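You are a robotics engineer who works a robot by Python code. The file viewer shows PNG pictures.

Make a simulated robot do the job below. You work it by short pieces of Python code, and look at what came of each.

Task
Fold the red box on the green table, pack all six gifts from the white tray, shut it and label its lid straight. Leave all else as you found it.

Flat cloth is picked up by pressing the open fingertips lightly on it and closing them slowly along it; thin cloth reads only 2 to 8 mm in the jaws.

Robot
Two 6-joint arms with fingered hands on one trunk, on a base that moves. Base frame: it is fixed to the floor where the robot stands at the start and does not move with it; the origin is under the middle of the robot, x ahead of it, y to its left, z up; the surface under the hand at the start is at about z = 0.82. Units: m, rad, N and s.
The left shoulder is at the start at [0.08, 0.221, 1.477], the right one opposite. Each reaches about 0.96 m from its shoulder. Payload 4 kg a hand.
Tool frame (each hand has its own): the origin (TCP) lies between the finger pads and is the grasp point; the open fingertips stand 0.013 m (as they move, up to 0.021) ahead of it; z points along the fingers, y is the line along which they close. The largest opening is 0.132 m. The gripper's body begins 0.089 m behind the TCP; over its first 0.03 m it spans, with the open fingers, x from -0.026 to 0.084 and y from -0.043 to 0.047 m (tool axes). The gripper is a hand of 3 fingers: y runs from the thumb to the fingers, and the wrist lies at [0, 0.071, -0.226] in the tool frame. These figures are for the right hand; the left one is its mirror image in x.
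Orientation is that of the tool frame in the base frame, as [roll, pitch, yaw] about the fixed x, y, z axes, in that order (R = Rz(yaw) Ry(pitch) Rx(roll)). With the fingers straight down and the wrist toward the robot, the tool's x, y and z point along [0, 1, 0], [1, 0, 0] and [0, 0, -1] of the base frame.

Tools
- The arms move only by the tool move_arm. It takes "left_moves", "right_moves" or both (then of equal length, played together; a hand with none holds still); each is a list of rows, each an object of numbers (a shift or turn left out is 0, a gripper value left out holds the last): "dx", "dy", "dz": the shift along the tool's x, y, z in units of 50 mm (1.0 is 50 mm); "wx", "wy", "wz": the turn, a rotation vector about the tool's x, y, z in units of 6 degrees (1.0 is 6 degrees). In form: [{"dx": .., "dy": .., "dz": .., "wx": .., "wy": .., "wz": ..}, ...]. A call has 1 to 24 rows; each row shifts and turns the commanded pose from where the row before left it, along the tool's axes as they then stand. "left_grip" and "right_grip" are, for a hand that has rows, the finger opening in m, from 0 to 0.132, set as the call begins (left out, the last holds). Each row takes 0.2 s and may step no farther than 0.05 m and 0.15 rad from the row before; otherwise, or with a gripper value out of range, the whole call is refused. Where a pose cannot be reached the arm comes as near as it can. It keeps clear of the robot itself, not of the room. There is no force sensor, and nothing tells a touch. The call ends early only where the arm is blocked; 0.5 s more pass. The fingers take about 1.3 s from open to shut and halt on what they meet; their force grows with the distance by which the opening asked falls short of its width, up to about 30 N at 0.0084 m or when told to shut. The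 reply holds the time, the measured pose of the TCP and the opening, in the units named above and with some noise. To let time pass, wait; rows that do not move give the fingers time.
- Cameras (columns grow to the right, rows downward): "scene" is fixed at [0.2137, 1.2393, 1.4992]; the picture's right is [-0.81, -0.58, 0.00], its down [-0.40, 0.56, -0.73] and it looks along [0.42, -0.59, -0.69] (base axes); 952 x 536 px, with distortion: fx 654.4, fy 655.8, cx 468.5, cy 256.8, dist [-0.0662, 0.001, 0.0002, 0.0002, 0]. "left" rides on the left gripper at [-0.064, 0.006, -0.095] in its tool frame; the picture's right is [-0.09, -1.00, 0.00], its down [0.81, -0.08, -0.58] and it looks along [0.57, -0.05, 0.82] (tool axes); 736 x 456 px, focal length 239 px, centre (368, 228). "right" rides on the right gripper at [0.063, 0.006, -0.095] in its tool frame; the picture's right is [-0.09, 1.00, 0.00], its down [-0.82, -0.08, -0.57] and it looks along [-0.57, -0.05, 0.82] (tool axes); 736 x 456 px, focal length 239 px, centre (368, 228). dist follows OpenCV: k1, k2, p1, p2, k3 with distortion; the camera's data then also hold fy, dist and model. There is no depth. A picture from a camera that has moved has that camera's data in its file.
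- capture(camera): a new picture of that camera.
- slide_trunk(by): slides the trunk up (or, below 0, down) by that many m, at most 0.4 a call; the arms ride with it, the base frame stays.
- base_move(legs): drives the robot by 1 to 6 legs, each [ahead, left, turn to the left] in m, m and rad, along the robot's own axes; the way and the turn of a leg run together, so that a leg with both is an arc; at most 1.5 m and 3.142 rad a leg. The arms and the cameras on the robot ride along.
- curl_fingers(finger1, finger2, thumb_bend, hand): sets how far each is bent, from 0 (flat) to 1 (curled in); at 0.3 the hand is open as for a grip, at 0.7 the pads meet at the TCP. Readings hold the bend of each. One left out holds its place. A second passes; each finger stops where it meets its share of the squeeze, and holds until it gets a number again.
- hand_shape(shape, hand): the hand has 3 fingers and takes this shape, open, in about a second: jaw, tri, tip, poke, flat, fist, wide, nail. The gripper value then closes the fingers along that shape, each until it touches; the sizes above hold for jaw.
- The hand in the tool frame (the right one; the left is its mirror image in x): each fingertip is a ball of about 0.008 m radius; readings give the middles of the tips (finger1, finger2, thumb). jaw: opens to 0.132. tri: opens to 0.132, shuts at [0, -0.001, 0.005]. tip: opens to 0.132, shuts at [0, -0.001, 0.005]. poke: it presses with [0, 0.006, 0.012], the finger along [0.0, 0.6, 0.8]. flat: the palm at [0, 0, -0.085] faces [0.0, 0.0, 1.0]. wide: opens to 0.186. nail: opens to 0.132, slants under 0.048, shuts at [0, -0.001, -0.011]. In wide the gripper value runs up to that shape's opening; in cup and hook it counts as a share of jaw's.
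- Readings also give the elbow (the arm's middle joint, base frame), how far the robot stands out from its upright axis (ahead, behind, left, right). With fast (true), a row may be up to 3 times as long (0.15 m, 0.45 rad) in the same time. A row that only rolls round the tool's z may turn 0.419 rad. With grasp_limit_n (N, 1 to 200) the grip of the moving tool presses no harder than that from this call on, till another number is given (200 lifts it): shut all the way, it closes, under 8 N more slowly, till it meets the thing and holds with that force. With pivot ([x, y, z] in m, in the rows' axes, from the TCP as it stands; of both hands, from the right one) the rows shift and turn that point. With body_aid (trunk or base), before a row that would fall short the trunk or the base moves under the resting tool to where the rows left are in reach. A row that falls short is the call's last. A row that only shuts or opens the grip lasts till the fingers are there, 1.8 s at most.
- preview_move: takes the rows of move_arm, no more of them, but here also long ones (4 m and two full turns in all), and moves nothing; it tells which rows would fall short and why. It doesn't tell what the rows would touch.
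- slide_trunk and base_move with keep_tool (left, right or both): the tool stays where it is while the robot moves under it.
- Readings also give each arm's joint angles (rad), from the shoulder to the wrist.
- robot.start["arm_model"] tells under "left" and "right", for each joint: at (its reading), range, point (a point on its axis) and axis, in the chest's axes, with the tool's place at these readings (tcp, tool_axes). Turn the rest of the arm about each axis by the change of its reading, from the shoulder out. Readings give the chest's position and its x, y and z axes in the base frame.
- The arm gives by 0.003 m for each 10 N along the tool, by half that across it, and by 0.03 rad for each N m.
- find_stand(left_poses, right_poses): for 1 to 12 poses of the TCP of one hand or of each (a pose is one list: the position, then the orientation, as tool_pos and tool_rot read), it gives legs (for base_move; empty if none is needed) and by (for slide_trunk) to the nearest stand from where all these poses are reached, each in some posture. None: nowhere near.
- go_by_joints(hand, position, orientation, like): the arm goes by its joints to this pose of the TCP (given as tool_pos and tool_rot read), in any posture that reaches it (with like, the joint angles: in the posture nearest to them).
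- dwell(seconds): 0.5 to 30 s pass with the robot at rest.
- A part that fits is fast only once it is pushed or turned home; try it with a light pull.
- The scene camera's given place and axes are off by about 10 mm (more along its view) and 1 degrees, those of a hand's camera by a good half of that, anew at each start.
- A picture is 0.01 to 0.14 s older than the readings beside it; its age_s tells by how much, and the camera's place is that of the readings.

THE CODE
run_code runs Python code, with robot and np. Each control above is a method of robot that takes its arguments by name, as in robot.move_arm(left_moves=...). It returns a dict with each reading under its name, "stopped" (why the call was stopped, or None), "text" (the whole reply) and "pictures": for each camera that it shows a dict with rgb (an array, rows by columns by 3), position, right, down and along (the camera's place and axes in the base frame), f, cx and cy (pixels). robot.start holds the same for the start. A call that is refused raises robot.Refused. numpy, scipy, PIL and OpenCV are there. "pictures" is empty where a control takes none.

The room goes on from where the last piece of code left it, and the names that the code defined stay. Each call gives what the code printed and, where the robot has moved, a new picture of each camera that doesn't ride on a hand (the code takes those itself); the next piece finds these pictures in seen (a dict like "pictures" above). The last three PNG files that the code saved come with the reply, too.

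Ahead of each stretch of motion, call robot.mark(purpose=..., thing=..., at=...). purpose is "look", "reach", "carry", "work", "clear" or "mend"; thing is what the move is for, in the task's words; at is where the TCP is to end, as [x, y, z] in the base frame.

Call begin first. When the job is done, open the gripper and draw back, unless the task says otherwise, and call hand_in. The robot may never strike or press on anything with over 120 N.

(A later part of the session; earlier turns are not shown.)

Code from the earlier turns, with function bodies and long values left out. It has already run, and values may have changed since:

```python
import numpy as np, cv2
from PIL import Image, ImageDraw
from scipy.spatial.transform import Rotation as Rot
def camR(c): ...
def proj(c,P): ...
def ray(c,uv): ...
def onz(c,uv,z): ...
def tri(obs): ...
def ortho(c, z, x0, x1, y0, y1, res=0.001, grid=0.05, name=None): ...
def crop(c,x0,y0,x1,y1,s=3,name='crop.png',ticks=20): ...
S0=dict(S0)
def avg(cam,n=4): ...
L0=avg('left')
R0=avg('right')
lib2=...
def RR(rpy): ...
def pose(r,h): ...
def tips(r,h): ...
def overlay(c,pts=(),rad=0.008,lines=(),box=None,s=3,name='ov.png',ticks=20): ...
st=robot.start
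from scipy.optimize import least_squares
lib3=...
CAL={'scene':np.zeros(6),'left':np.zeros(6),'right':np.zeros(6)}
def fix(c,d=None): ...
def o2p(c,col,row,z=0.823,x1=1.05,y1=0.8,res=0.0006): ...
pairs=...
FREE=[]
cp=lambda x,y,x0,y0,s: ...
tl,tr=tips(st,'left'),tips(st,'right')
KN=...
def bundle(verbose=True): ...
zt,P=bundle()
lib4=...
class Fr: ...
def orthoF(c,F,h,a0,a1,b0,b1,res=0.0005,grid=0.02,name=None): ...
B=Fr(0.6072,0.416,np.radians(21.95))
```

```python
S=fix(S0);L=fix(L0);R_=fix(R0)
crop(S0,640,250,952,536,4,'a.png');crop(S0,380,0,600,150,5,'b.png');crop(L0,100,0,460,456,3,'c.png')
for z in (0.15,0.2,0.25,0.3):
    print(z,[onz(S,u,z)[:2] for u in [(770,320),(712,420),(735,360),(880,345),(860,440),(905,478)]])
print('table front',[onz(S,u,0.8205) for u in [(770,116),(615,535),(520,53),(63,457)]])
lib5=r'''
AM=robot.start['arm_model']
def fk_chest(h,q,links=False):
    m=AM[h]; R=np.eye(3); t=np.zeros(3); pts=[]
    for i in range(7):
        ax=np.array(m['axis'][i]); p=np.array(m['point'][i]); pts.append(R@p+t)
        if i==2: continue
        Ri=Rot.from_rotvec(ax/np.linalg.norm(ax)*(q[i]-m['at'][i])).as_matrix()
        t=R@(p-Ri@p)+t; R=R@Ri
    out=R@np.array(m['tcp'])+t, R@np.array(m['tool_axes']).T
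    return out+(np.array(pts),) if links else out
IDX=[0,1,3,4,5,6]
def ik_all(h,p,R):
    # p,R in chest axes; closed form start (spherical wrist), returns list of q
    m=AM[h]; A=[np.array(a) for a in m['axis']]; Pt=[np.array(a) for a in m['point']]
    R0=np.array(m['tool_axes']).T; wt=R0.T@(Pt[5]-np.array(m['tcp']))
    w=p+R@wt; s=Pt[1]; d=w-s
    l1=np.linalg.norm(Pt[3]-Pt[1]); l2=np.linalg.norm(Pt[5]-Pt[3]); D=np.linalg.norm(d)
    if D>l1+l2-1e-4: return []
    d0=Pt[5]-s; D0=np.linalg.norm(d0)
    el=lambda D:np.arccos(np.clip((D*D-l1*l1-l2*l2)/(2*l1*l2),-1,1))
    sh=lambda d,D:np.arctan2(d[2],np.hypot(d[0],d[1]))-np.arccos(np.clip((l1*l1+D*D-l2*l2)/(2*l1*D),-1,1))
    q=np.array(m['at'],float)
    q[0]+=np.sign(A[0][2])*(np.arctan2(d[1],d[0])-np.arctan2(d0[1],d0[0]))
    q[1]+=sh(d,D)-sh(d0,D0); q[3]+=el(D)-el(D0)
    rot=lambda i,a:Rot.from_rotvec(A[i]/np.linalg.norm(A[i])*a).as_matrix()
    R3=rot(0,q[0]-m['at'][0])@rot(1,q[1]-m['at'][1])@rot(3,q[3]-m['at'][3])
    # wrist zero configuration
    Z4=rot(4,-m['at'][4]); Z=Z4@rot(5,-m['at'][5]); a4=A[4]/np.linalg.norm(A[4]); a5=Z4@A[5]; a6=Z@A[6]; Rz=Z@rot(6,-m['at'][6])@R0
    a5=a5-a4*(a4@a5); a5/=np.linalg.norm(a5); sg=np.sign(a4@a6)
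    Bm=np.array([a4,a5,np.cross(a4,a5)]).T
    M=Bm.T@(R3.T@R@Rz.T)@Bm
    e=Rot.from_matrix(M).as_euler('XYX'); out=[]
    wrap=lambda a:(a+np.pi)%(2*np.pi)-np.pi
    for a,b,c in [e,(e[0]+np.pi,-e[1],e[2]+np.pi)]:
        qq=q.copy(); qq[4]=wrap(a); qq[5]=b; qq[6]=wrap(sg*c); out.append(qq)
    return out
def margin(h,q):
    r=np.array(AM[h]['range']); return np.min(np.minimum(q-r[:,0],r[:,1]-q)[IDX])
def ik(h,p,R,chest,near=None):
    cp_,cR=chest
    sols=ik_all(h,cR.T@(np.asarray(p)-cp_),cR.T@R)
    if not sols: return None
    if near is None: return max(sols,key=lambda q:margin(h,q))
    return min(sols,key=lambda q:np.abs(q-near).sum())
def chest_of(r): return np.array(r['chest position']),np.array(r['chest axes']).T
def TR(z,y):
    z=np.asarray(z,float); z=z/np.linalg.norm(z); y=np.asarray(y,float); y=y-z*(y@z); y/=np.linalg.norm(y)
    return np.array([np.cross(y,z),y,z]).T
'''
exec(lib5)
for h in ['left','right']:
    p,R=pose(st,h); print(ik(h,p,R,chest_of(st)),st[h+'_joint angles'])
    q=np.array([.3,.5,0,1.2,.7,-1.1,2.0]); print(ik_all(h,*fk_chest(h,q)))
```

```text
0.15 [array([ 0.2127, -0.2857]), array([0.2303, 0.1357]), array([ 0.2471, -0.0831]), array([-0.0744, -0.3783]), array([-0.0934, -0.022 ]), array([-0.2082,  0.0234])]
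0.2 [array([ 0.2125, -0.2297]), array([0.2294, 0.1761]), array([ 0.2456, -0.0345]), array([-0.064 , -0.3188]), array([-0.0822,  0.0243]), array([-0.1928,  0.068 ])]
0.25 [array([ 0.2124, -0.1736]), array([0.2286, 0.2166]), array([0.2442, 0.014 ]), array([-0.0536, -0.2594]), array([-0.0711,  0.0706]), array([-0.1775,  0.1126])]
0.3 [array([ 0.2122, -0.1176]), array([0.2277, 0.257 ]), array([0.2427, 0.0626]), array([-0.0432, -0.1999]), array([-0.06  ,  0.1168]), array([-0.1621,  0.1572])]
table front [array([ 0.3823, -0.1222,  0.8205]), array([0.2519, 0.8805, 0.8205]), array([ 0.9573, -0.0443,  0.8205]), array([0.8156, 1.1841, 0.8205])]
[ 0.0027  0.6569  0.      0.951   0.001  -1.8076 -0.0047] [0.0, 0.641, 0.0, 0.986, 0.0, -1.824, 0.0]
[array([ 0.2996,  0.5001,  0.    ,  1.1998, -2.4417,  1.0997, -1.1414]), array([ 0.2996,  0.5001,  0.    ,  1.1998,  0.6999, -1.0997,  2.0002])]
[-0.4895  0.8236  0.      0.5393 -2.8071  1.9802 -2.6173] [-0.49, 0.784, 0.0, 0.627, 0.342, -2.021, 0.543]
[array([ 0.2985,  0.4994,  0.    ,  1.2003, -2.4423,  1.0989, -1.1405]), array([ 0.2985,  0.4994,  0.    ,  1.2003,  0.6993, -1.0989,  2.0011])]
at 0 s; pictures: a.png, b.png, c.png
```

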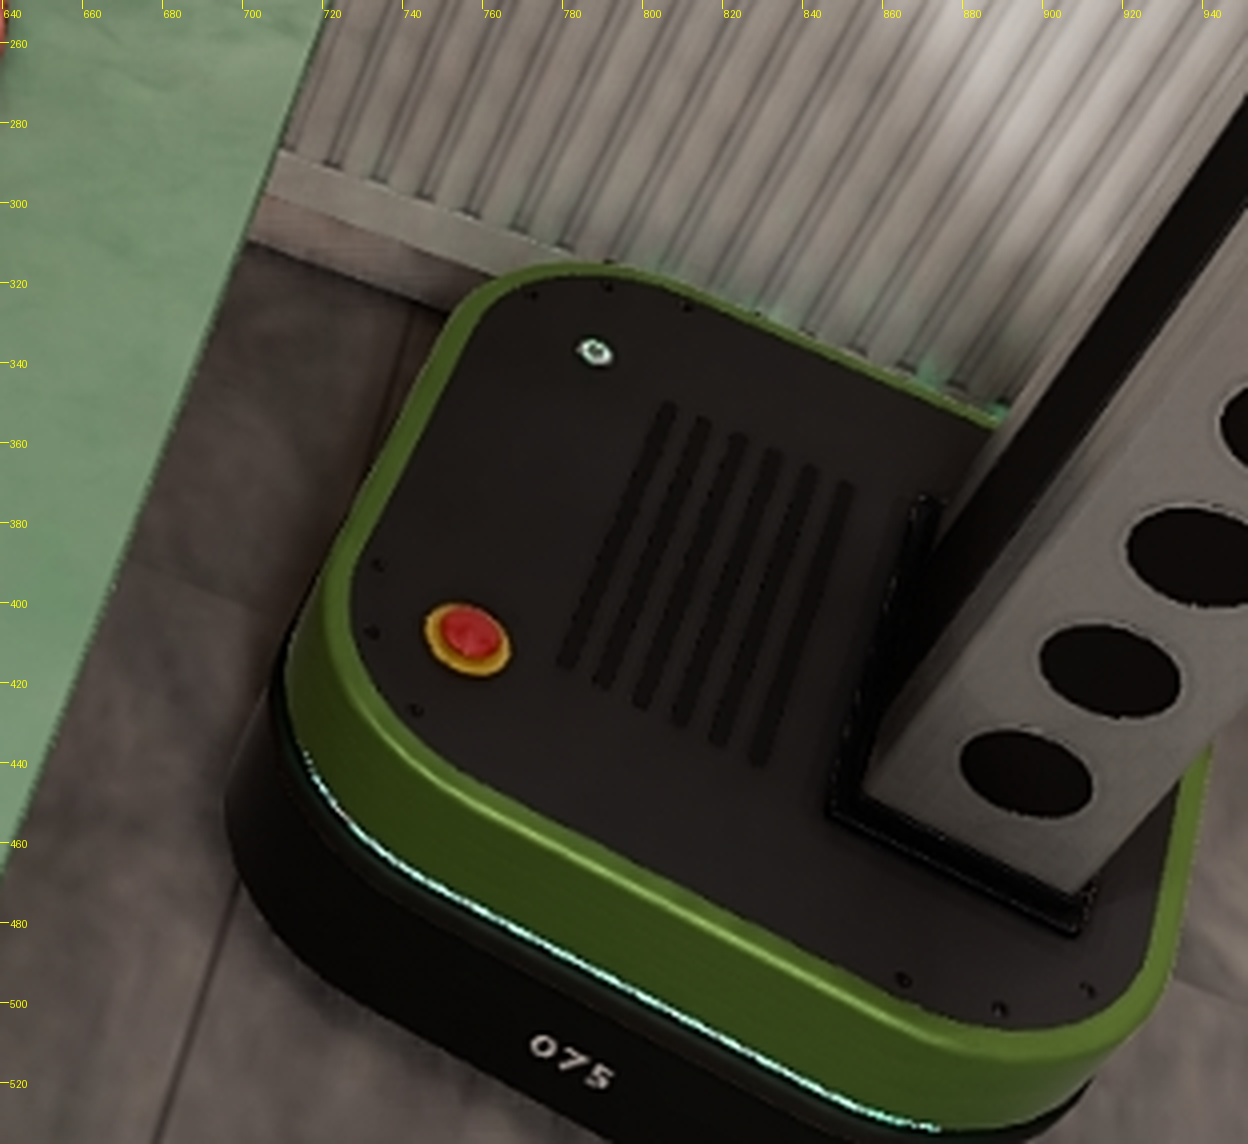

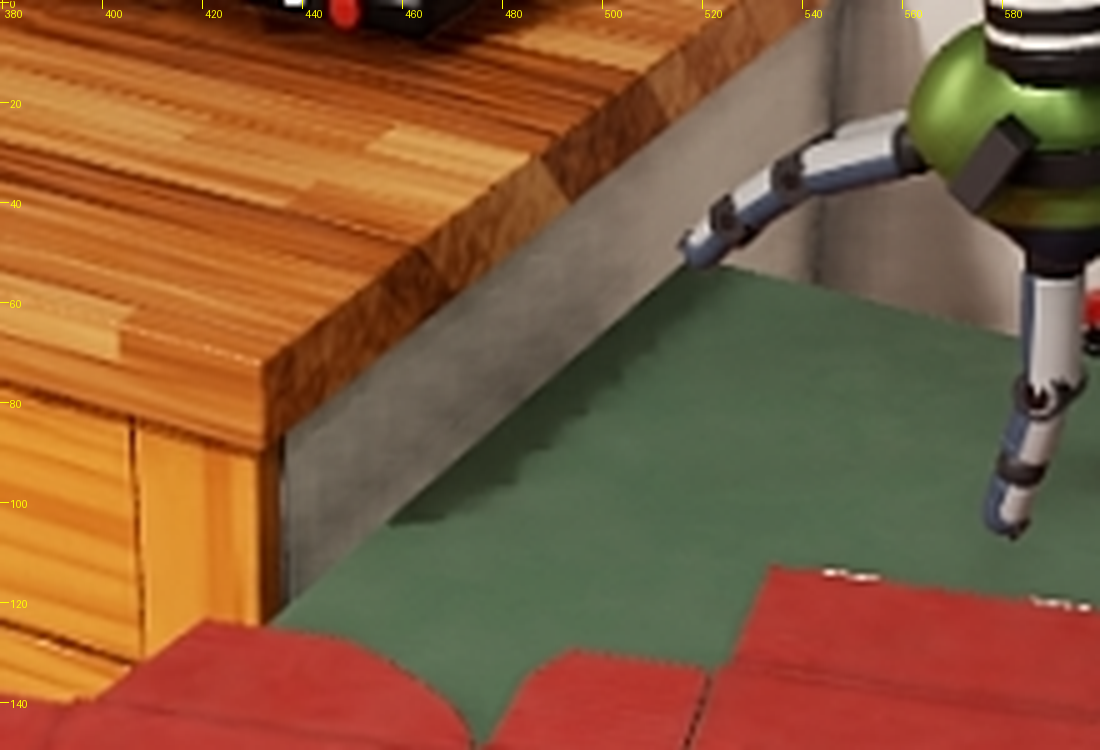

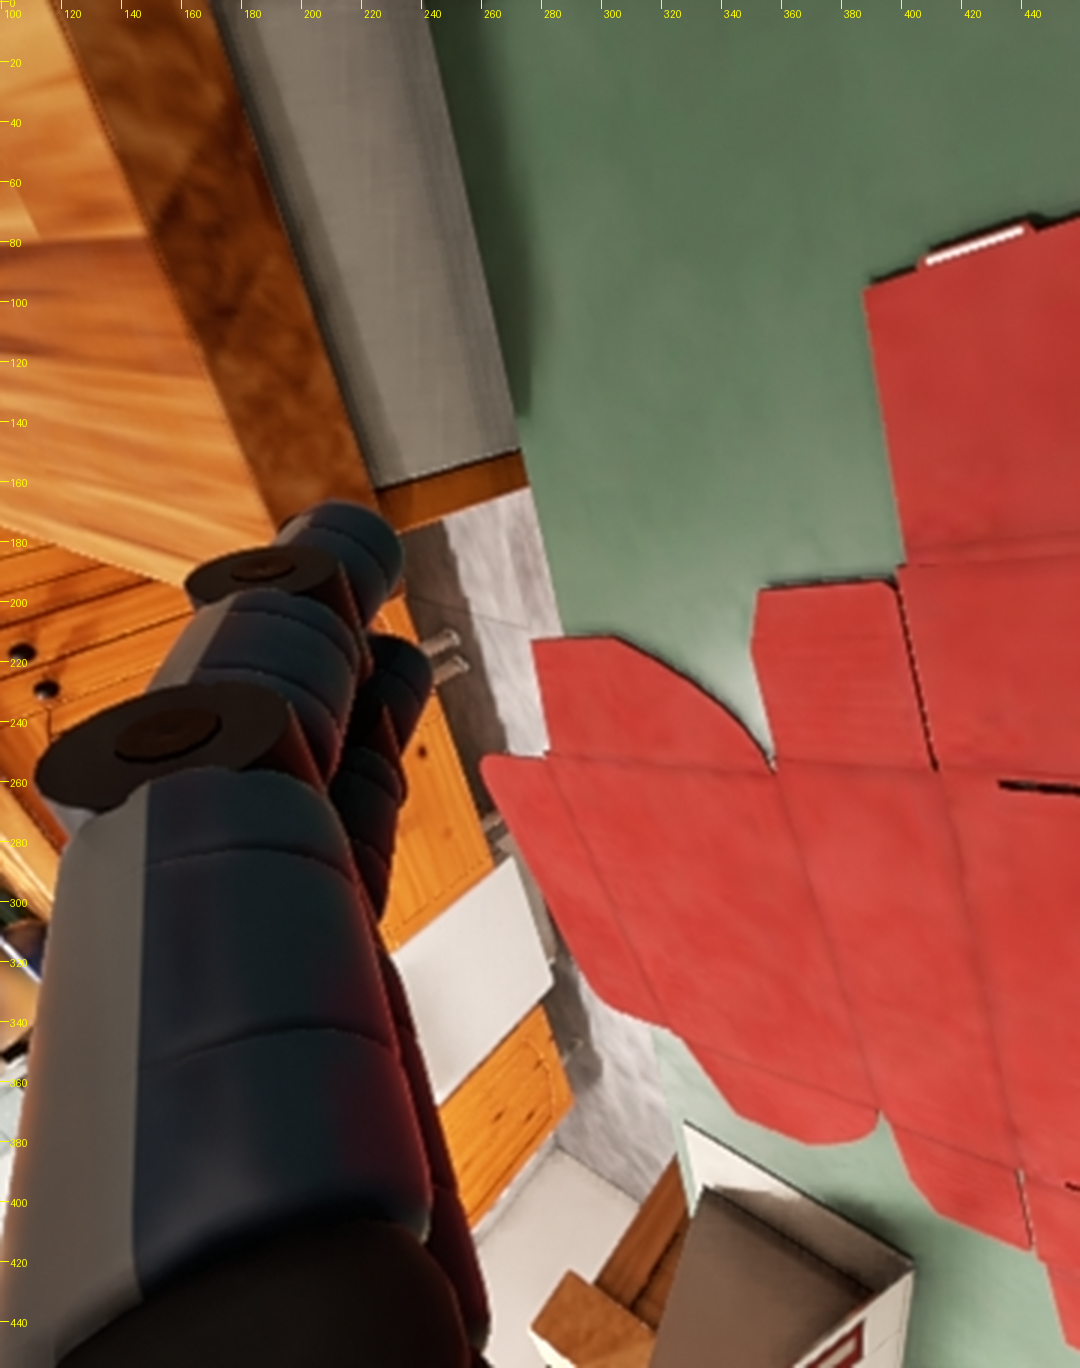

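```python
im=np.array(crop(S0,40,420,220,536,7,None)).astype(float); Image.fromarray((255*(im/255)**0.55).astype(np.uint8)).save('a.png')
im=np.array(crop(R0,0,60,260,380,4,None)).astype(float); Image.fromarray((255*(im/255)**0.6).astype(np.uint8)).save('b.png')
print('counter',tri([(S,(432,72)),(L,(205,203))]),'board top',tri([(S,(298,106)),(L,(333,456))]), 'board foot',onz(S,(406,291),0.8205),onz(L,(404,421),0.8205))
def chestB(D,zc,boff=0,dth=0): return B.w([-D+0.01+0.004,boff,zc-0.8205-0.003]),Rot.from_euler('z',B.th+dth).as_matrix()
def ori(yaw,fwd=0,left=0):
    # box frame; yaw of tool y from +a (deg); fingers leaned toward +a (fwd) and +b (left)
    z=np.array([np.tan(np.radians(fwd)),np.tan(np.radians(left)),-1]); z/=np.linalg.norm(z)
    R0=TR([0,0,-1],[np.cos(np.radians(yaw)),np.sin(np.radians(yaw)),0])
    ax=np.cross([0,0,-1],z); s=np.linalg.norm(ax)
    return R0 if s<1e-9 else Rot.from_rotvec(ax/s*np.arctan2(s,-z[2])).as_matrix()@R0
def chk(h,p,R,ch):
    sols=ik_all(h,ch[1].T@(B.w(p)-ch[0]),ch[1].T@B.R@R)
    if not sols: return 'far'
    q=[s for s in sols if s[5]<0][0]; el=ch[0]+ch[1]@fk_chest(h,q,True)[2][3]
    return '%s m=%.2f elb=%s'%(np.round(q[IDX],2),margin(h,q),np.round(B.l(el),2))
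for D,zc in [(0.45,1.477),(0.45,1.35),(0.55,1.477),(0.55,1.35)]:
    ch=chestB(D,zc); print('D',D,zc)
    for nm,h,p,o in [('front0','right',[-0.135,-0.05,0],(0,0,0)),('front1','right',[-0.03,-0.05,0.06],(0,0,0)),('side0','right',[0,-0.27,0],(90,0,0)),('side1','right',[0,-0.1,0.15],(90,0,0)),('side2','right',[0,-0.12,0.02],(90,0,0)),('sideB','right',[0,-0.12,0.02],(-90,0,0)),
        ('hold','left',[0,0.16,0],(0,15,0)),('hold2','left',[0,0.16,0],(90,0,0)),('hold3','left',[0,0.16,0],(-90,0,0)),('lid0','right',[0.29,-0.14,0],(160,0,0)),('lid0b','right',[0.29,-0.14,0],(-160,0,0)),('lid1','right',[0.03,-0.14,0.21],(160,0,0)),('ear','right',[0.12,-0.12,0.06],(90,0,0)),('ears','right',[0,-0.16,0.05],(0,0,55))]:
        print('  ',nm,chk(h,p,ori(*o),ch))
```

```text
counter (array([0.9496, 0.3023, 0.91  ]), [np.float64(0.0006958183172996854), np.float64(0.0006958183172997598)]) board top (array([0.7992, 0.7187, 0.9998]), [np.float64(0.07664351589525367), np.float64(0.0766435158952539)]) board foot [0.666  0.7298 0.8205] [0.6631 0.7444 0.8205]
D 0.45 1.477
   front0 [-0.53 -0.1   1.62  0.39 -2.12  0.63] m=-0.12 elb=[-0.36 -0.22  0.28]
   front1 [-0.41  0.15  1.52  0.35 -2.3   0.55] m=-0.29 elb=[-0.28 -0.19  0.29]
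   side0 [-0.06 -0.05  1.57 -0.7  -1.58 -1.5 ] m=0.43 elb=[-0.34 -0.22  0.28]
   side1 [-0.49  0.1   1.84 -0.76 -2.17 -1.45] m=-0.16 elb=[-0.29 -0.19  0.28]
   side2 [-0.45  0.05  1.52 -0.65 -1.86 -1.22] m=0.15 elb=[-0.31 -0.2   0.28]
   sideB [-0.09 -0.05  1.64  0.7  -1.53  1.65] m=0.48 elb=[-0.34 -0.22  0.28]
   hold [-0.16 -0.01  1.57  0.07 -1.99  0.17] m=0.02 elb=[-0.33  0.21  0.28]
   hold2 [ 0.03 -0.05  1.57  0.7  -1.56  1.52] m=0.45 elb=[-0.34  0.22  0.28]
   hold3 [-0.35  0.01  1.51 -0.66 -1.75 -1.27] m=0.25 elb=[-0.32  0.21  0.28]
   lid0 far
   lid0b far
   lid1 [-0.32 -0.01  2.16 -0.41 -1.57 -2.6 ] m=0.40 elb=[-0.33 -0.21  0.28]
   ear [-0.35  0.36  1.23 -0.67 -1.81 -1.31] m=0.20 elb=[-0.2  -0.17  0.32]
   ears [ 0.28  0.24  1.09  0.61 -2.29 -0.48] m=-0.28 elb=[-0.24 -0.26  0.3 ]
D 0.45 1.35
   front0 [-0.53 -0.08  1.98  0.54 -2.46  0.85] m=-0.45 elb=[-0.35 -0.22  0.15]
   front1 [-0.41  0.2   1.82  0.54 -2.63  0.8 ] m=-0.62 elb=[-0.26 -0.18  0.17]
   side0 [-0.06 -0.04  1.93 -0.73 -1.86 -1.74] m=0.15 elb=[-0.34 -0.22  0.15]
   side1 [-0.49  0.25  2.05 -1.   -2.4  -1.82] m=-0.40 elb=[-0.25 -0.16  0.17]
   side2 [-0.45  0.08  1.86 -0.76 -2.14 -1.48] m=-0.13 elb=[-0.3  -0.19  0.16]
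   sideB [-0.09 -0.02  1.98  0.72 -1.81  1.89] m=0.20 elb=[-0.33 -0.22  0.15]
   hold [-0.16  0.01  1.92  0.1  -2.36  0.21] m=-0.35 elb=[-0.32  0.21  0.15]
   hold2 [ 0.03 -0.04  1.93  0.73 -1.84  1.76] m=0.17 elb=[-0.34  0.22  0.15]
   hold3 [-0.35  0.02  1.87 -0.74 -2.04 -1.52] m=-0.03 elb=[-0.32  0.2   0.15]
   lid0 [-0.18  0.62  1.   -0.39 -1.03 -2.51] m=0.49 elb=[-0.11 -0.18  0.25]
   lid0b [-0.1   0.6   1.04  0.19 -0.97  2.84] m=0.16 elb=[-0.12 -0.2   0.24]
   lid1 [-0.32  0.23  2.33 -0.44 -1.94 -2.77] m=0.06 elb=[-0.24 -0.18  0.17]
   ear [-0.35  0.39  1.55 -0.76 -2.08 -1.56] m=-0.07 elb=[-0.19 -0.16  0.2 ]
   ears [ 0.28  0.18  1.54  0.94 -2.58 -0.06] m=-0.57 elb=[-0.26 -0.25  0.16]
D 0.55 1.477
   front0 [-0.41  0.15  1.34  0.31 -2.13  0.49] m=-0.12 elb=[-0.37 -0.18  0.29]
   front1 [-0.33  0.42  1.13  0.26 -2.21  0.42] m=-0.21 elb=[-0.28 -0.16  0.33]
   side0 [-0.05  0.24  1.23 -0.7  -1.52 -1.47] m=0.48 elb=[-0.34 -0.22  0.3 ]
   side1 [-0.4   0.34  1.52 -0.73 -2.05 -1.46] m=-0.04 elb=[-0.31 -0.16  0.31]
   side2 [-0.36  0.32  1.17 -0.66 -1.74 -1.24] m=0.27 elb=[-0.32 -0.17  0.31]
   sideB [-0.07  0.23  1.3   0.7  -1.5   1.6 ] m=0.51 elb=[-0.34 -0.21  0.3 ]
   hold [-0.13  0.27  1.21  0.06 -1.92  0.13] m=0.09 elb=[-0.32  0.2   0.3 ]
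   hold2 [ 0.02  0.23  1.23  0.7  -1.51  1.49] m=0.50 elb=[-0.34  0.22  0.3 ]
   hold3 [-0.28  0.29  1.15 -0.67 -1.65 -1.28] m=0.36 elb=[-0.32  0.18  0.31]
   lid0 far
   lid0b far
   lid1 [-0.25  0.23  1.86 -0.37 -1.49 -2.63] m=0.37 elb=[-0.34 -0.19  0.3 ]
   ear [-0.29  0.75  0.57 -0.66 -1.56 -1.19] m=0.45 elb=[-0.19 -0.14  0.41]
   ears far
D 0.55 1.35
   front0 [-0.41  0.15  1.71  0.43 -2.48  0.67] m=-0.47 elb=[-0.37 -0.18  0.16]
   front1 [-0.33  0.44  1.47  0.39 -2.55  0.58] m=-0.55 elb=[-0.28 -0.16  0.2 ]
   side0 [-0.05  0.23  1.61 -0.72 -1.81 -1.71] m=0.20 elb=[-0.34 -0.22  0.17]
   side1 [-0.4   0.45  1.73 -0.89 -2.28 -1.75] m=-0.27 elb=[-0.28 -0.15  0.21]
   side2 [-0.36  0.32  1.54 -0.73 -2.02 -1.49] m=-0.02 elb=[-0.32 -0.17  0.18]
   sideB [-0.07  0.24  1.66  0.71 -1.78  1.84] m=0.23 elb=[-0.34 -0.21  0.17]
   hold [-0.13  0.27  1.59  0.07 -2.29  0.16] m=-0.28 elb=[-0.33  0.2   0.18]
   hold2 [ 0.02  0.22  1.61  0.72 -1.79  1.73] m=0.21 elb=[-0.34  0.22  0.17]
   hold3 [-0.28  0.27  1.55 -0.72 -1.94 -1.53] m=0.07 elb=[-0.33  0.18  0.18]
   lid0 far
   lid0b far
   lid1 [-0.25  0.42  2.02 -0.38 -1.81 -2.76] m=0.20 elb=[-0.28 -0.18  0.2 ]
   ear [-0.29  0.67  1.09 -0.71 -1.9  -1.47] m=0.10 elb=[-0.21 -0.15  0.26]
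   ears [ 0.23  0.46  1.13  0.84 -2.46 -0.18] m=-0.45 elb=[-0.26 -0.27  0.21]
at 0 s; pictures: a.png, b.png
```

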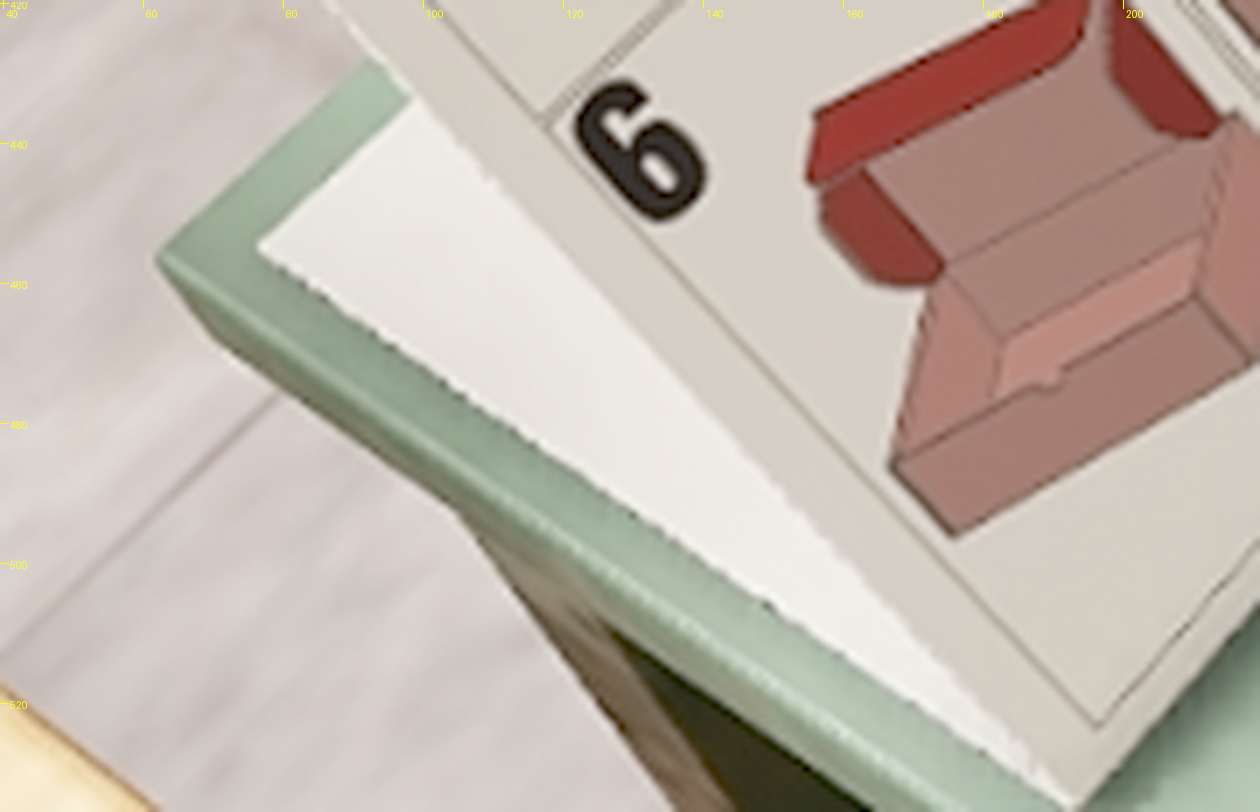

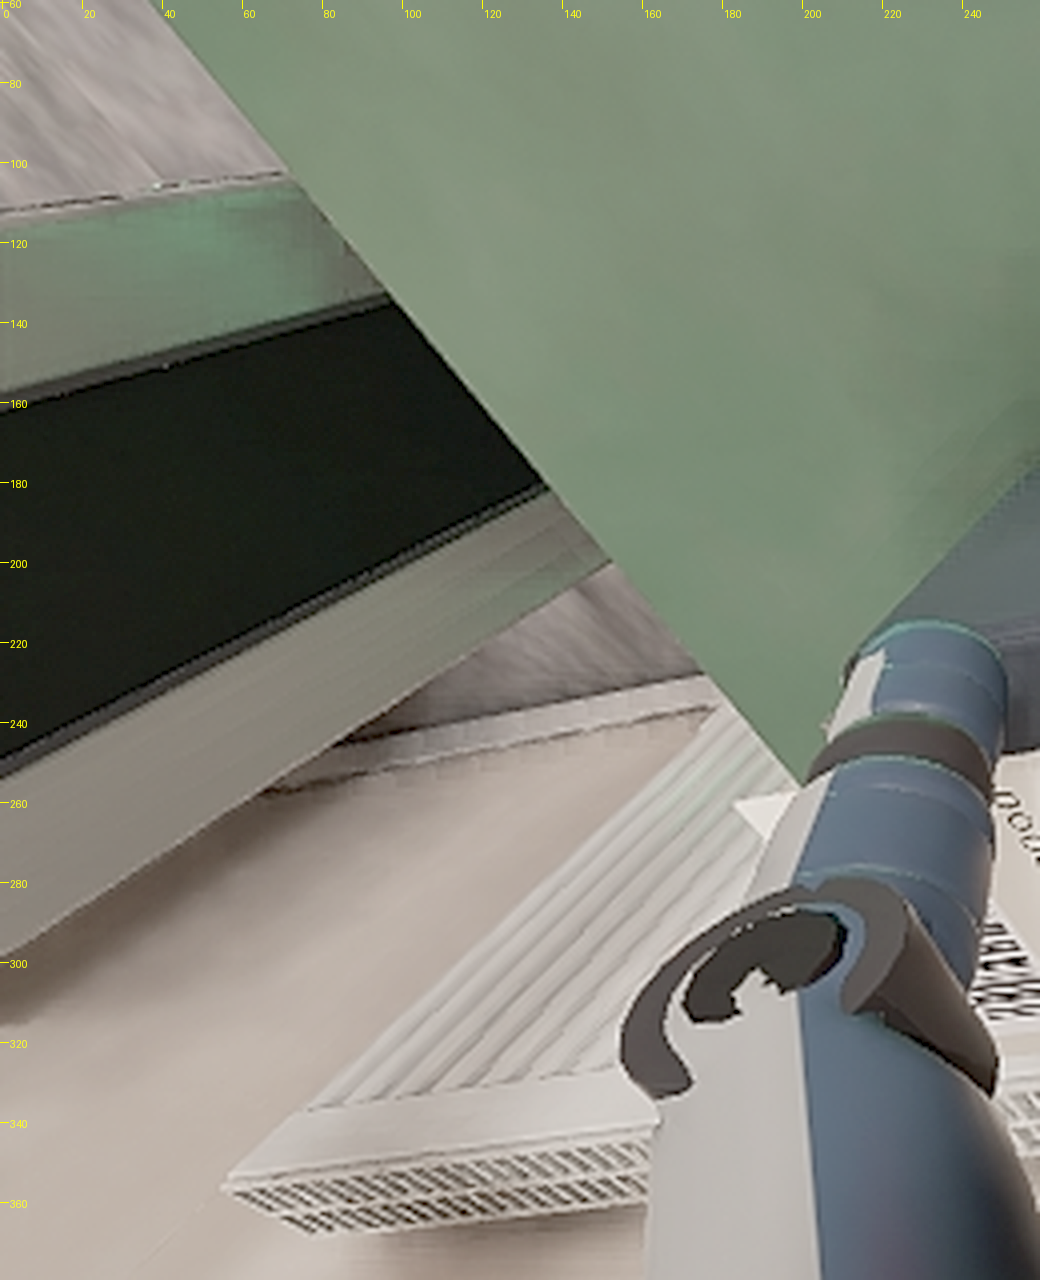

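```python
from scipy.interpolate import PchipInterpolator
from scipy.spatial.transform import Slerp
lib6=r'''
def rvec(R): return Rot.from_matrix(R).as_rotvec()
def rmat(v): return Rot.from_rotvec(v).as_matrix()
def torows(h,poses):
    p,R=CMD[h]; rows=[]
    for P,Q in poses:
        d=R.T@(P-p)/0.05; w=np.degrees(rvec(R.T@Q))/6
        rows.append(dict(zip(['dx','dy','dz','wx','wy','wz'],[float(x) for x in np.r_[d,w]])))
        p,R=P,Q
    return rows
def curve(h,wps,v=0.04,w=0.14,n=None,ease=True,start=None,smooth=True):
    # smooth path from the commanded pose through waypoints (p,R); v,w: largest step per row
    K=[start or CMD[h]]+list(wps)
    P=np.array([k[0] for k in K]); 
    L=np.array([max(np.linalg.norm(P[i+1]-P[i])/v,np.linalg.norm(rvec(K[i][1].T@K[i+1][1]))/w,1e-4) for i in range(len(K)-1)])
    s=np.r_[0,np.cumsum(L)]
    sl=Slerp(s,Rot.from_matrix([k[1] for k in K]))
    f=PchipInterpolator(s,P) if smooth else (lambda t:np.array([np.interp(t,s,P[:,i]) for i in range(3)]).T)
    t=np.linspace(0,s[-1],600); Pd=f(t); Rd=sl(t)
    c=np.r_[0,np.cumsum(np.maximum(np.linalg.norm(np.diff(Pd,axis=0),axis=1)/v,(Rd[:-1].inv()*Rd[1:]).magnitude()/w)+1e-9)]
    if n is None: n=int(np.ceil(c[-1]+(1 if ease and c[-1]>2 else 0)))
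    n=max(n,1); wt=np.ones(n)
    if ease and n>3: wt[0]=wt[-1]=0.5
    u=np.interp(np.cumsum(wt)/wt.sum()*c[-1],c,t).clip(0,s[-1])
    return [(np.array(a),b) for a,b in zip(f(u),sl(u).as_matrix())]
def status(r=None,F=None):
    r=r or ST; F=F or B
    for h in ['left','right']:
        p,R=pose(r,h)
        print(h,'tcp',np.round(F.l(p),4),'err',np.round(F.R.T@(p-CMD[h][0])*1000,1),np.round(np.degrees(F.R.T@rvec(R@CMD[h][1].T)),1),'open',r[h+'_opening'],r[h+'_shape'],'q',np.round(np.array(r[h+'_joint angles'])[IDX],2))
        print('   tips',np.round(F.l(tips(r,h)),4).tolist())
    print('t',r['clock'],'stopped',r['stopped'],'chest z',r['chest position'][2])
def check(h,poses,ch=None,show=False):
    ch=ch or chest_of(ST); ch=(ch[0]+[0.002,0,-0.003],ch[1]); q=np.array(ST[h+'_joint angles']); ms=[]; dq=0
    for P,Q in poses:
        q2=ik(h,P,Q,ch,q)
        if q2 is None: ms.append(-9); continue
        if ms: dq=max(dq,np.abs(q2-q).max())
        q=q2; ms.append(margin(h,q))
        if show: print(np.round(B.l(P),3),np.round(q[IDX],2))
    print(h,len(poses),'rows; margins',np.round(ms,2),'max dq %.2f'%dq,'end q',np.round(q[IDX],2))
    return min(ms)
def pad(left,right):
    if left and right:
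        n=max(len(left),len(right)); left=left+[left[-1]]*(n-len(left)); right=right+[right[-1]]*(n-len(right))
    return left,right
def preview(left=None,right=None):
    left,right=pad(left,right); kw={}
    if left: kw['left_moves']=torows('left',left[:24])
    if right: kw['right_moves']=torows('right',right[:24])
    print(robot.preview_move(**kw)['text'])
def move(left=None,right=None,lg=None,rg=None,quiet=False,**extra):
    global ST
    if lg is not None and not left: left=[CMD['left']]
    if rg is not None and not right: right=[CMD['right']]
    left,right=pad(left,right); n=len(left or right)
    for i in range(0,n,24):
        kw=dict(extra)
        if left: kw['left_moves']=torows('left',left[i:i+24])
        if right: kw['right_moves']=torows('right',right[i:i+24])
        if lg is not None: kw['left_grip']=float(lg)
        if rg is not None: kw['right_grip']=float(rg)
        ST=robot.move_arm(**kw)
        if left: CMD['left']=left[i:i+24][-1]
        if right: CMD['right']=right[i:i+24][-1]
        if ST['stopped']:
            print('STOPPED',ST['text']); status(); raise RuntimeError('stopped')
    if not quiet: status()
    return ST
def sync(*hs):
    for h in hs or ['left','right']: CMD[h]=pose(ST,h)
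def shot(cam,n=2):
    q=avg(cam,n); q['name']=cam; return fix(q)
def W(p,R): return (B.w(p),B.R@R)
def mark(purpose,thing,p): robot.mark(purpose=purpose,thing=thing,at=[float(x) for x in p])
'''
exec(lib6)
ST=robot.start; CMD={}; sync()
D=0.46
rl=(np.array([D,0.20,0.94]),ori(-90)); rr=(np.array([D-0.12,-0.05,0.95]),ori(180,10))
pl=curve('left',[(np.array([0.6,0.225,0.95]),ori(-45,18)),rl],n=21)
pr=curve('right',[(np.array([0.55,0.05,0.935]),ori(22,12)),(np.array([0.48,-0.01,0.95]),ori(70,12)),(np.array([0.41,-0.04,0.95]),ori(125,10)),rr],w=0.148)
pl=curve('left',[(np.array([0.6,0.24,0.95]),ori(-45,18)),rl],n=len(pr))
check('left',pl);check('right',pr);preview(pl,pr)
```

```text
left 23 rows; margins [ 0.16  0.12  0.09  0.06  0.04  0.02  0.01 -0.01 -0.01 -0.01 -0.01 -0.01 -0.01 -0.01 -0.    0.    0.01  0.02  0.03  0.04  0.04  0.05  0.06] max dq 0.08 end q [-0.24  0.03  1.84 -0.74 -1.95 -1.59]
right 23 rows; margins [-0.05 -0.12 -0.16 -0.2  -0.24 -0.26 -0.27 -0.26 -0.22 -0.18 -0.12 -0.06  0.01  0.08  0.15  0.23  0.31  0.4   0.47  0.43  0.39  0.36  0.35] max dq 0.19 end q [-0.85 -0.41  2.22 -0.66 -1.23 -2.25]
left hand would fall short: row 18 (row 18: the arm would meet the other arm; short by 0.007 m and 0.035 rad; another posture of the arm reaches the last pose; with body_aid the robot looks for a place from which the rows are in reach)
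right hand would fall short: row 1, 2, 3, 4, 5, 6, 7, 8, 9, 10, 11, 12, 14, 15, 16, 17, 18, 19, 20, 21, 22, 23 (row 1: joint 5 at its end (1 is at the shoulder); short by 0.006 m and 0.052 rad; another posture of the arm reaches the last pose; with body_aid the robot looks for a place from which the rows are in reach)
left fingertips at the last pose, as now bent (base frame): [[0.447, 0.124, 0.935], [0.471, 0.124, 0.935], [0.459, 0.273, 0.937]]
right fingertips at the last pose, as now bent (base frame): [[0.266, -0.063, 0.934], [0.266, -0.039, 0.934], [0.412, -0.052, 0.961]]
at 0 s; pictures: scene
```

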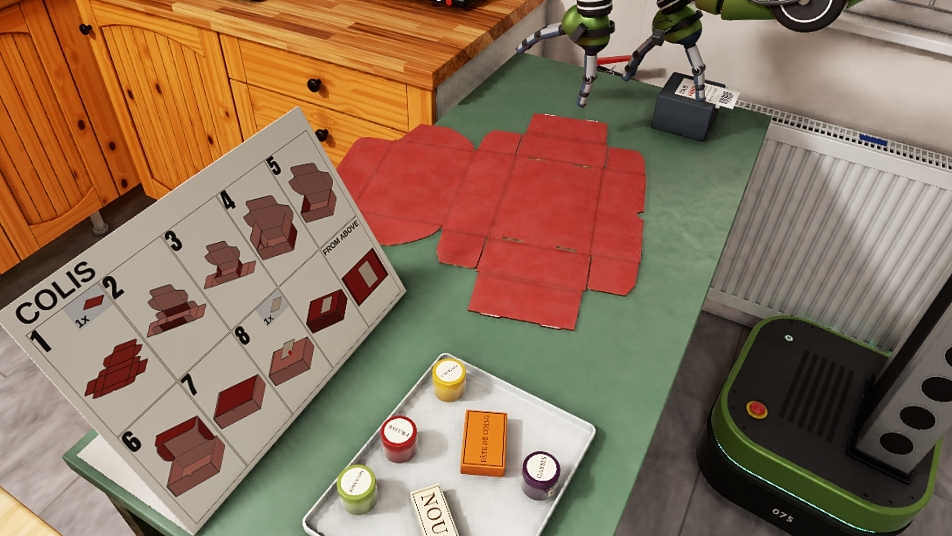

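```python
rl=(np.array([D,0.22,0.92]),ori(-90,4)); rr=(np.array([D-0.11,-0.09,0.94]),ori(178,10))
pr=curve('right',[(np.array([0.57,0.065,0.935]),ori(8,14,6)),(np.array([0.54,0.0,0.95]),ori(40,24,8)),(np.array([0.48,-0.07,0.95]),ori(85,18,4)),(np.array([0.41,-0.095,0.945]),ori(130,10)),rr],w=0.148,n=24)
pl=curve('left',[(np.array([0.6,0.25,0.94]),ori(-45,22)),rl],n=len(pr))
check('left',pl);check('right',pr);preview(pl,pr)
print(np.array([ (p+R@np.array([[0,-.075,.012],[0,.074,.013]]).T.T[0]) for p,R in pr])[:12])
```

```text
left 24 rows; margins [0.17 0.14 0.11 0.09 0.07 0.06 0.05 0.05 0.05 0.06 0.06 0.07 0.07 0.08 0.09 0.09 0.1  0.11 0.12 0.14 0.15 0.16 0.17 0.18] max dq 0.08 end q [-0.19 -0.03  1.84 -0.72 -1.83 -1.54]
right 24 rows; margins [-0.04 -0.06 -0.07 -0.11 -0.13 -0.12 -0.1  -0.1  -0.09 -0.06 -0.01  0.04  0.09  0.15  0.21  0.27  0.34  0.41  0.46  0.43  0.4   0.37  0.35  0.34] max dq 0.26 end q [-0.69 -0.47  2.23 -0.6  -1.11 -2.32]
right hand would fall short: row 1, 2, 3, 4, 5, 6, 7, 8, 9, 10, 11, 12, 13, 14, 18, 19, 20, 21, 22, 23 (row 1: joint 5 at its end (1 is at the shoulder); short by 0.006 m and 0.052 rad; another posture of the arm reaches the last pose; with body_aid the robot looks for a place from which the rows are in reach)
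left fingertips at the last pose, as now bent (base frame): [[0.448, 0.145, 0.914], [0.472, 0.145, 0.916], [0.459, 0.294, 0.916]]
right fingertips at the last pose, as now bent (base frame): [[0.275, -0.101, 0.924], [0.276, -0.077, 0.924], [0.422, -0.094, 0.951]]
[[ 0.4919  0.0708  0.9056]
 [ 0.4982  0.0622  0.9057]
 [ 0.5017  0.0486  0.9053]
 [ 0.5007  0.0249  0.9074]
 [ 0.4977 -0.0026  0.9092]
 [ 0.4946 -0.0298  0.9101]
 [ 0.4925 -0.0531  0.9109]
 [ 0.4894 -0.0756  0.9143]
 [ 0.4864 -0.0967  0.918 ]
 [ 0.4835 -0.1156  0.9221]
 [ 0.4809 -0.1311  0.9264]
 [ 0.4786 -0.1424  0.9309]]
at 0 s; pictures: scene
```

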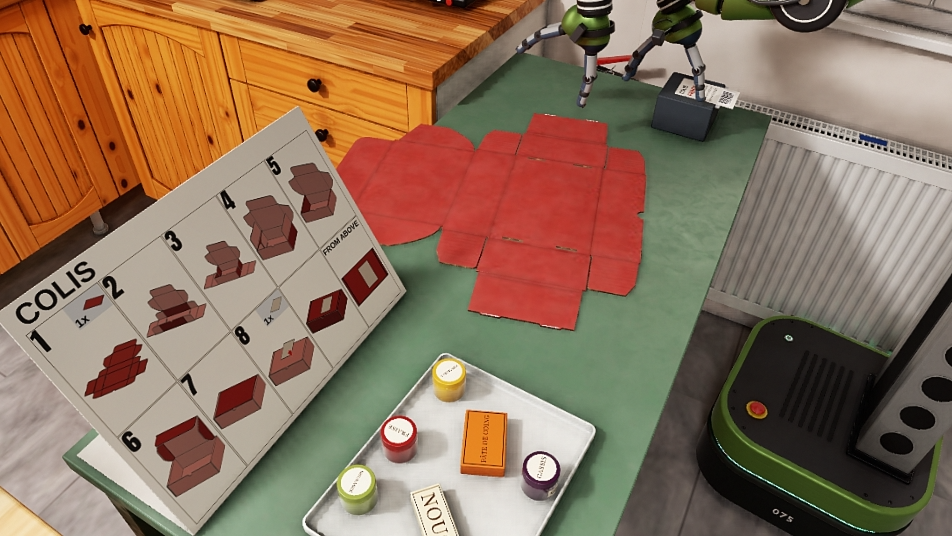

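```python
def pv1(h,poses):
    print('  ',robot.preview_move(**{h+'_moves':torows(h,poses)})['text'].split('\n')[0])
def fkw(h,q,ch=None):
    ch=ch or chest_of(ST); p,R=fk_chest(h,q); U,_,Vt=np.linalg.svd(ch[1]@R); return ch[0]+ch[1]@p,U@Vt
def jpath(h,target,n,lift=0.0,vias=(),q1=None):
    ch=chest_of(ST); q0=np.array(ST[h+'_joint angles'])
    if q1 is None: q1=[s for s in ik_all(h,ch[1].T@(target[0]-ch[0]),ch[1].T@target[1]) if s[5]<0][0]
    p0,R0=fkw(h,q0); p1,R1=fkw(h,q1); e0=(CMD[h][0]-p0,rvec(CMD[h][1]@R0.T)); e1=(target[0]-p1,rvec(target[1]@R1.T))
    wt=np.ones(n); wt[0]=wt[-1]=0.5; out=[]
    for s in np.cumsum(wt)/wt.sum():
        p,R=fkw(h,q0+(q1-q0)*s)
        out.append((p+e0[0]*(1-s)+e1[0]*s+np.array([0,0,1])*lift*np.sin(np.pi*s),rmat(e0[1]*(1-s)+e1[1]*s)@R))
    return out
def steps(h,poses):
    K=[CMD[h]]+poses
    return max(np.linalg.norm(a[0]-b[0]) for a,b in zip(K,K[1:])),max(np.linalg.norm(rvec(a[1].T@b[1])) for a,b in zip(K,K[1:]))
for x,y,z in [(0.35,-0.09,0.94),(0.40,-0.09,0.94),(0.45,-0.09,0.94),(0.35,-0.09,0.83),(0.40,-0.09,0.83)]:
    rr=(np.array([x,y,z]),ori(178,10))
    pr=jpath('right',rr,24); print(x,y,z,steps('right',pr)); pv1('right',pr)
rr=(np.array([0.42,-0.09,0.94]),ori(178,10)); pr=jpath('right',rr,24)
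print(np.array([ np.r_[p+R@np.array([0,-.075,.012]),p+R@np.array([0,.074,.013])] for p,R in pr])); check('right',pr)
```

```text
0.35 -0.09 0.94 (np.float64(0.026922298123780917), np.float64(0.15574894073727533))
   every row is in reach
0.4 -0.09 0.94 (np.float64(0.025722093590074147), np.float64(0.15755157632661465))
   every row is in reach
0.45 -0.09 0.94 (np.float64(0.024623644278125873), np.float64(0.15889886227226419))
   every row is in reach
0.35 -0.09 0.83 (np.float64(0.021591740419949434), np.float64(0.16267849203319001))
   every row is in reach
0.4 -0.09 0.83 (np.float64(0.020639167162048066), np.float64(0.1638838532063275))
   every row is in reach
[[ 0.4914  0.0744  0.8965  0.6402  0.0817  0.9005]
 [ 0.4978  0.0749  0.8808  0.6445  0.0965  0.8958]
 [ 0.5037  0.0748  0.867   0.6458  0.1105  0.8937]
 [ 0.5088  0.0742  0.8552  0.644   0.1236  0.8937]
 [ 0.5131  0.0728  0.8452  0.6387  0.1353  0.8954]
 [ 0.5166  0.0708  0.8369  0.6301  0.1454  0.8981]
 [ 0.5192  0.0679  0.8303  0.6182  0.1537  0.9014]
 [ 0.521   0.0643  0.8253  0.6033  0.1597  0.9048]
 [ 0.5219  0.0598  0.8218  0.5857  0.1634  0.9078]
 [ 0.5221  0.0545  0.8197  0.5658  0.1645  0.9102]
 [ 0.5216  0.0482  0.8191  0.5442  0.1628  0.9116]
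 [ 0.5205  0.041   0.8198  0.5214  0.1581  0.912 ]
 [ 0.519   0.033   0.8218  0.4981  0.1504  0.9111]
 [ 0.5171  0.024   0.8252  0.4749  0.1396  0.9093]
 [ 0.5149  0.0142  0.8301  0.4525  0.1258  0.9066]
 [ 0.5126  0.0036  0.8364  0.4313  0.1091  0.9033]
 [ 0.5103 -0.0077  0.8443  0.412   0.0895  0.8999]
 [ 0.5079 -0.0197  0.8539  0.3949  0.0672  0.8969]
 [ 0.5057 -0.0323  0.8652  0.3804  0.0426  0.8949]
 [ 0.5035 -0.0454  0.8785  0.3686  0.016   0.8945]
 [ 0.5013 -0.0587  0.8937  0.3598 -0.0123  0.8963]
 [ 0.4992 -0.0723  0.9111  0.3537 -0.0418  0.9009]
 [ 0.497  -0.0859  0.9306  0.3503 -0.0721  0.9089]
 [ 0.4959 -0.0926  0.9412  0.3494 -0.0874  0.9144]]
right 24 rows; margins [0.02 0.06 0.1  0.14 0.18 0.22 0.26 0.3  0.34 0.38 0.42 0.46 0.5  0.54 0.58 0.62 0.67 0.71 0.74 0.68 0.61 0.55 0.48 0.45] max dq 0.13 end q [-0.53 -0.3   2.12 -0.48 -1.07 -2.51]
at 0 s; pictures: scene
```

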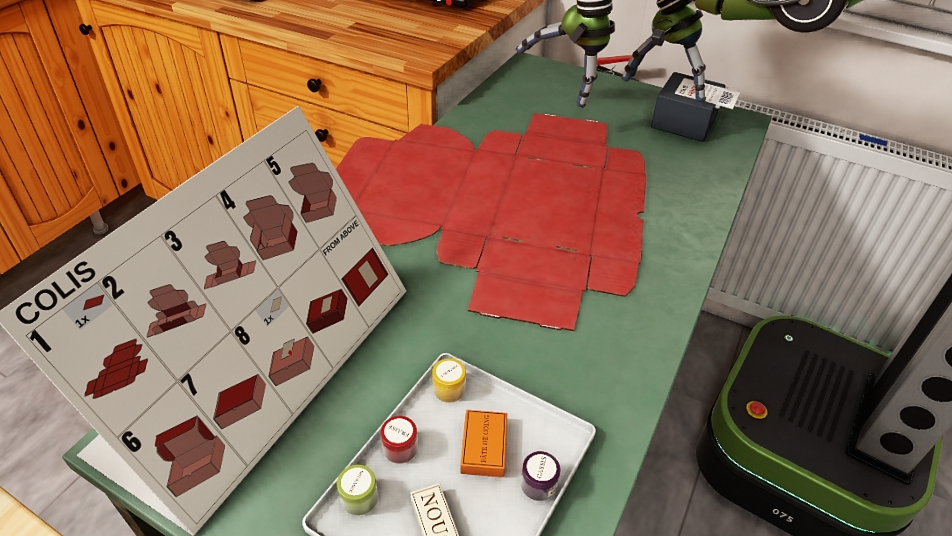

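```python
rr=(np.array([0.36,-0.09,0.94]),ori(178,10))
pr=jpath('right',rr,27,lift=0.12); print(steps('right',pr)); check('right',pr)
pl=curve('left',[(np.array([0.6,0.27,0.945]),ori(-45,22)),rl],n=len(pr))
print(np.array([ np.r_[p+R@np.array([0,-.075,.012]),p+R@np.array([0,.074,.013])] for p,R in pr])[::2])
preview(pl,pr)
```

```text
(np.float64(0.019121438120358384), np.float64(0.1382112984043212))
right 27 rows; margins [-0.01 -0.03 -0.04 -0.05 -0.05 -0.04 -0.04 -0.03 -0.01  0.    0.03  0.05  0.09  0.12  0.16  0.21  0.26  0.32  0.37  0.44  0.49  0.46  0.43  0.41  0.38  0.36
  0.35] max dq 0.13 end q [-0.67 -0.45  2.21 -0.58 -1.1  -2.35]
[[ 0.4895  0.0743  0.9037  0.6383  0.0809  0.907 ]
 [ 0.4944  0.0747  0.9015  0.6381  0.1071  0.9241]
 [ 0.4971  0.073   0.9037  0.6279  0.1305  0.9458]
 [ 0.4973  0.0692  0.9083  0.6075  0.1494  0.9684]
 [ 0.4949  0.0629  0.9137  0.5774  0.1621  0.9883]
 [ 0.4903  0.0539  0.9188  0.5393  0.1672  1.0023]
 [ 0.4839  0.0422  0.9225  0.4958  0.1633  1.0085]
 [ 0.4762  0.0278  0.9244  0.45    0.1499  1.0058]
 [ 0.468   0.0108  0.9248  0.4055  0.1265  0.9947]
 [ 0.4599 -0.0086  0.9244  0.3654  0.0938  0.9772]
 [ 0.4523 -0.0299  0.9245  0.3324  0.0527  0.9562]
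 [ 0.4456 -0.0524  0.9266  0.3084  0.005   0.9357]
 [ 0.4398 -0.0755  0.9328  0.2941 -0.0471  0.9201]
 [ 0.4359 -0.0926  0.9412  0.2894 -0.0874  0.9144]]
right hand would fall short: row 2, 3, 4, 5, 6, 7, 8, 9, 10, 11, 12, 13, 14, 15, 16, 17, 18, 19, 22, 23, 24 (row 2: joint 5 at its end (1 is at the shoulder); short by 0.007 m and 0.122 rad; another posture of the arm reaches the last pose; with body_aid the robot looks for a place from which the rows are in reach)
left fingertips at the last pose, as now bent (base frame): [[0.485, 0.161, 0.923], [0.508, 0.164, 0.926], [0.475, 0.31, 0.921]]
right fingertips at the last pose, as now bent (base frame): [[0.294, -0.035, 0.934], [0.301, -0.012, 0.939], [0.44, -0.067, 0.939]]
at 0 s; pictures: scene
```

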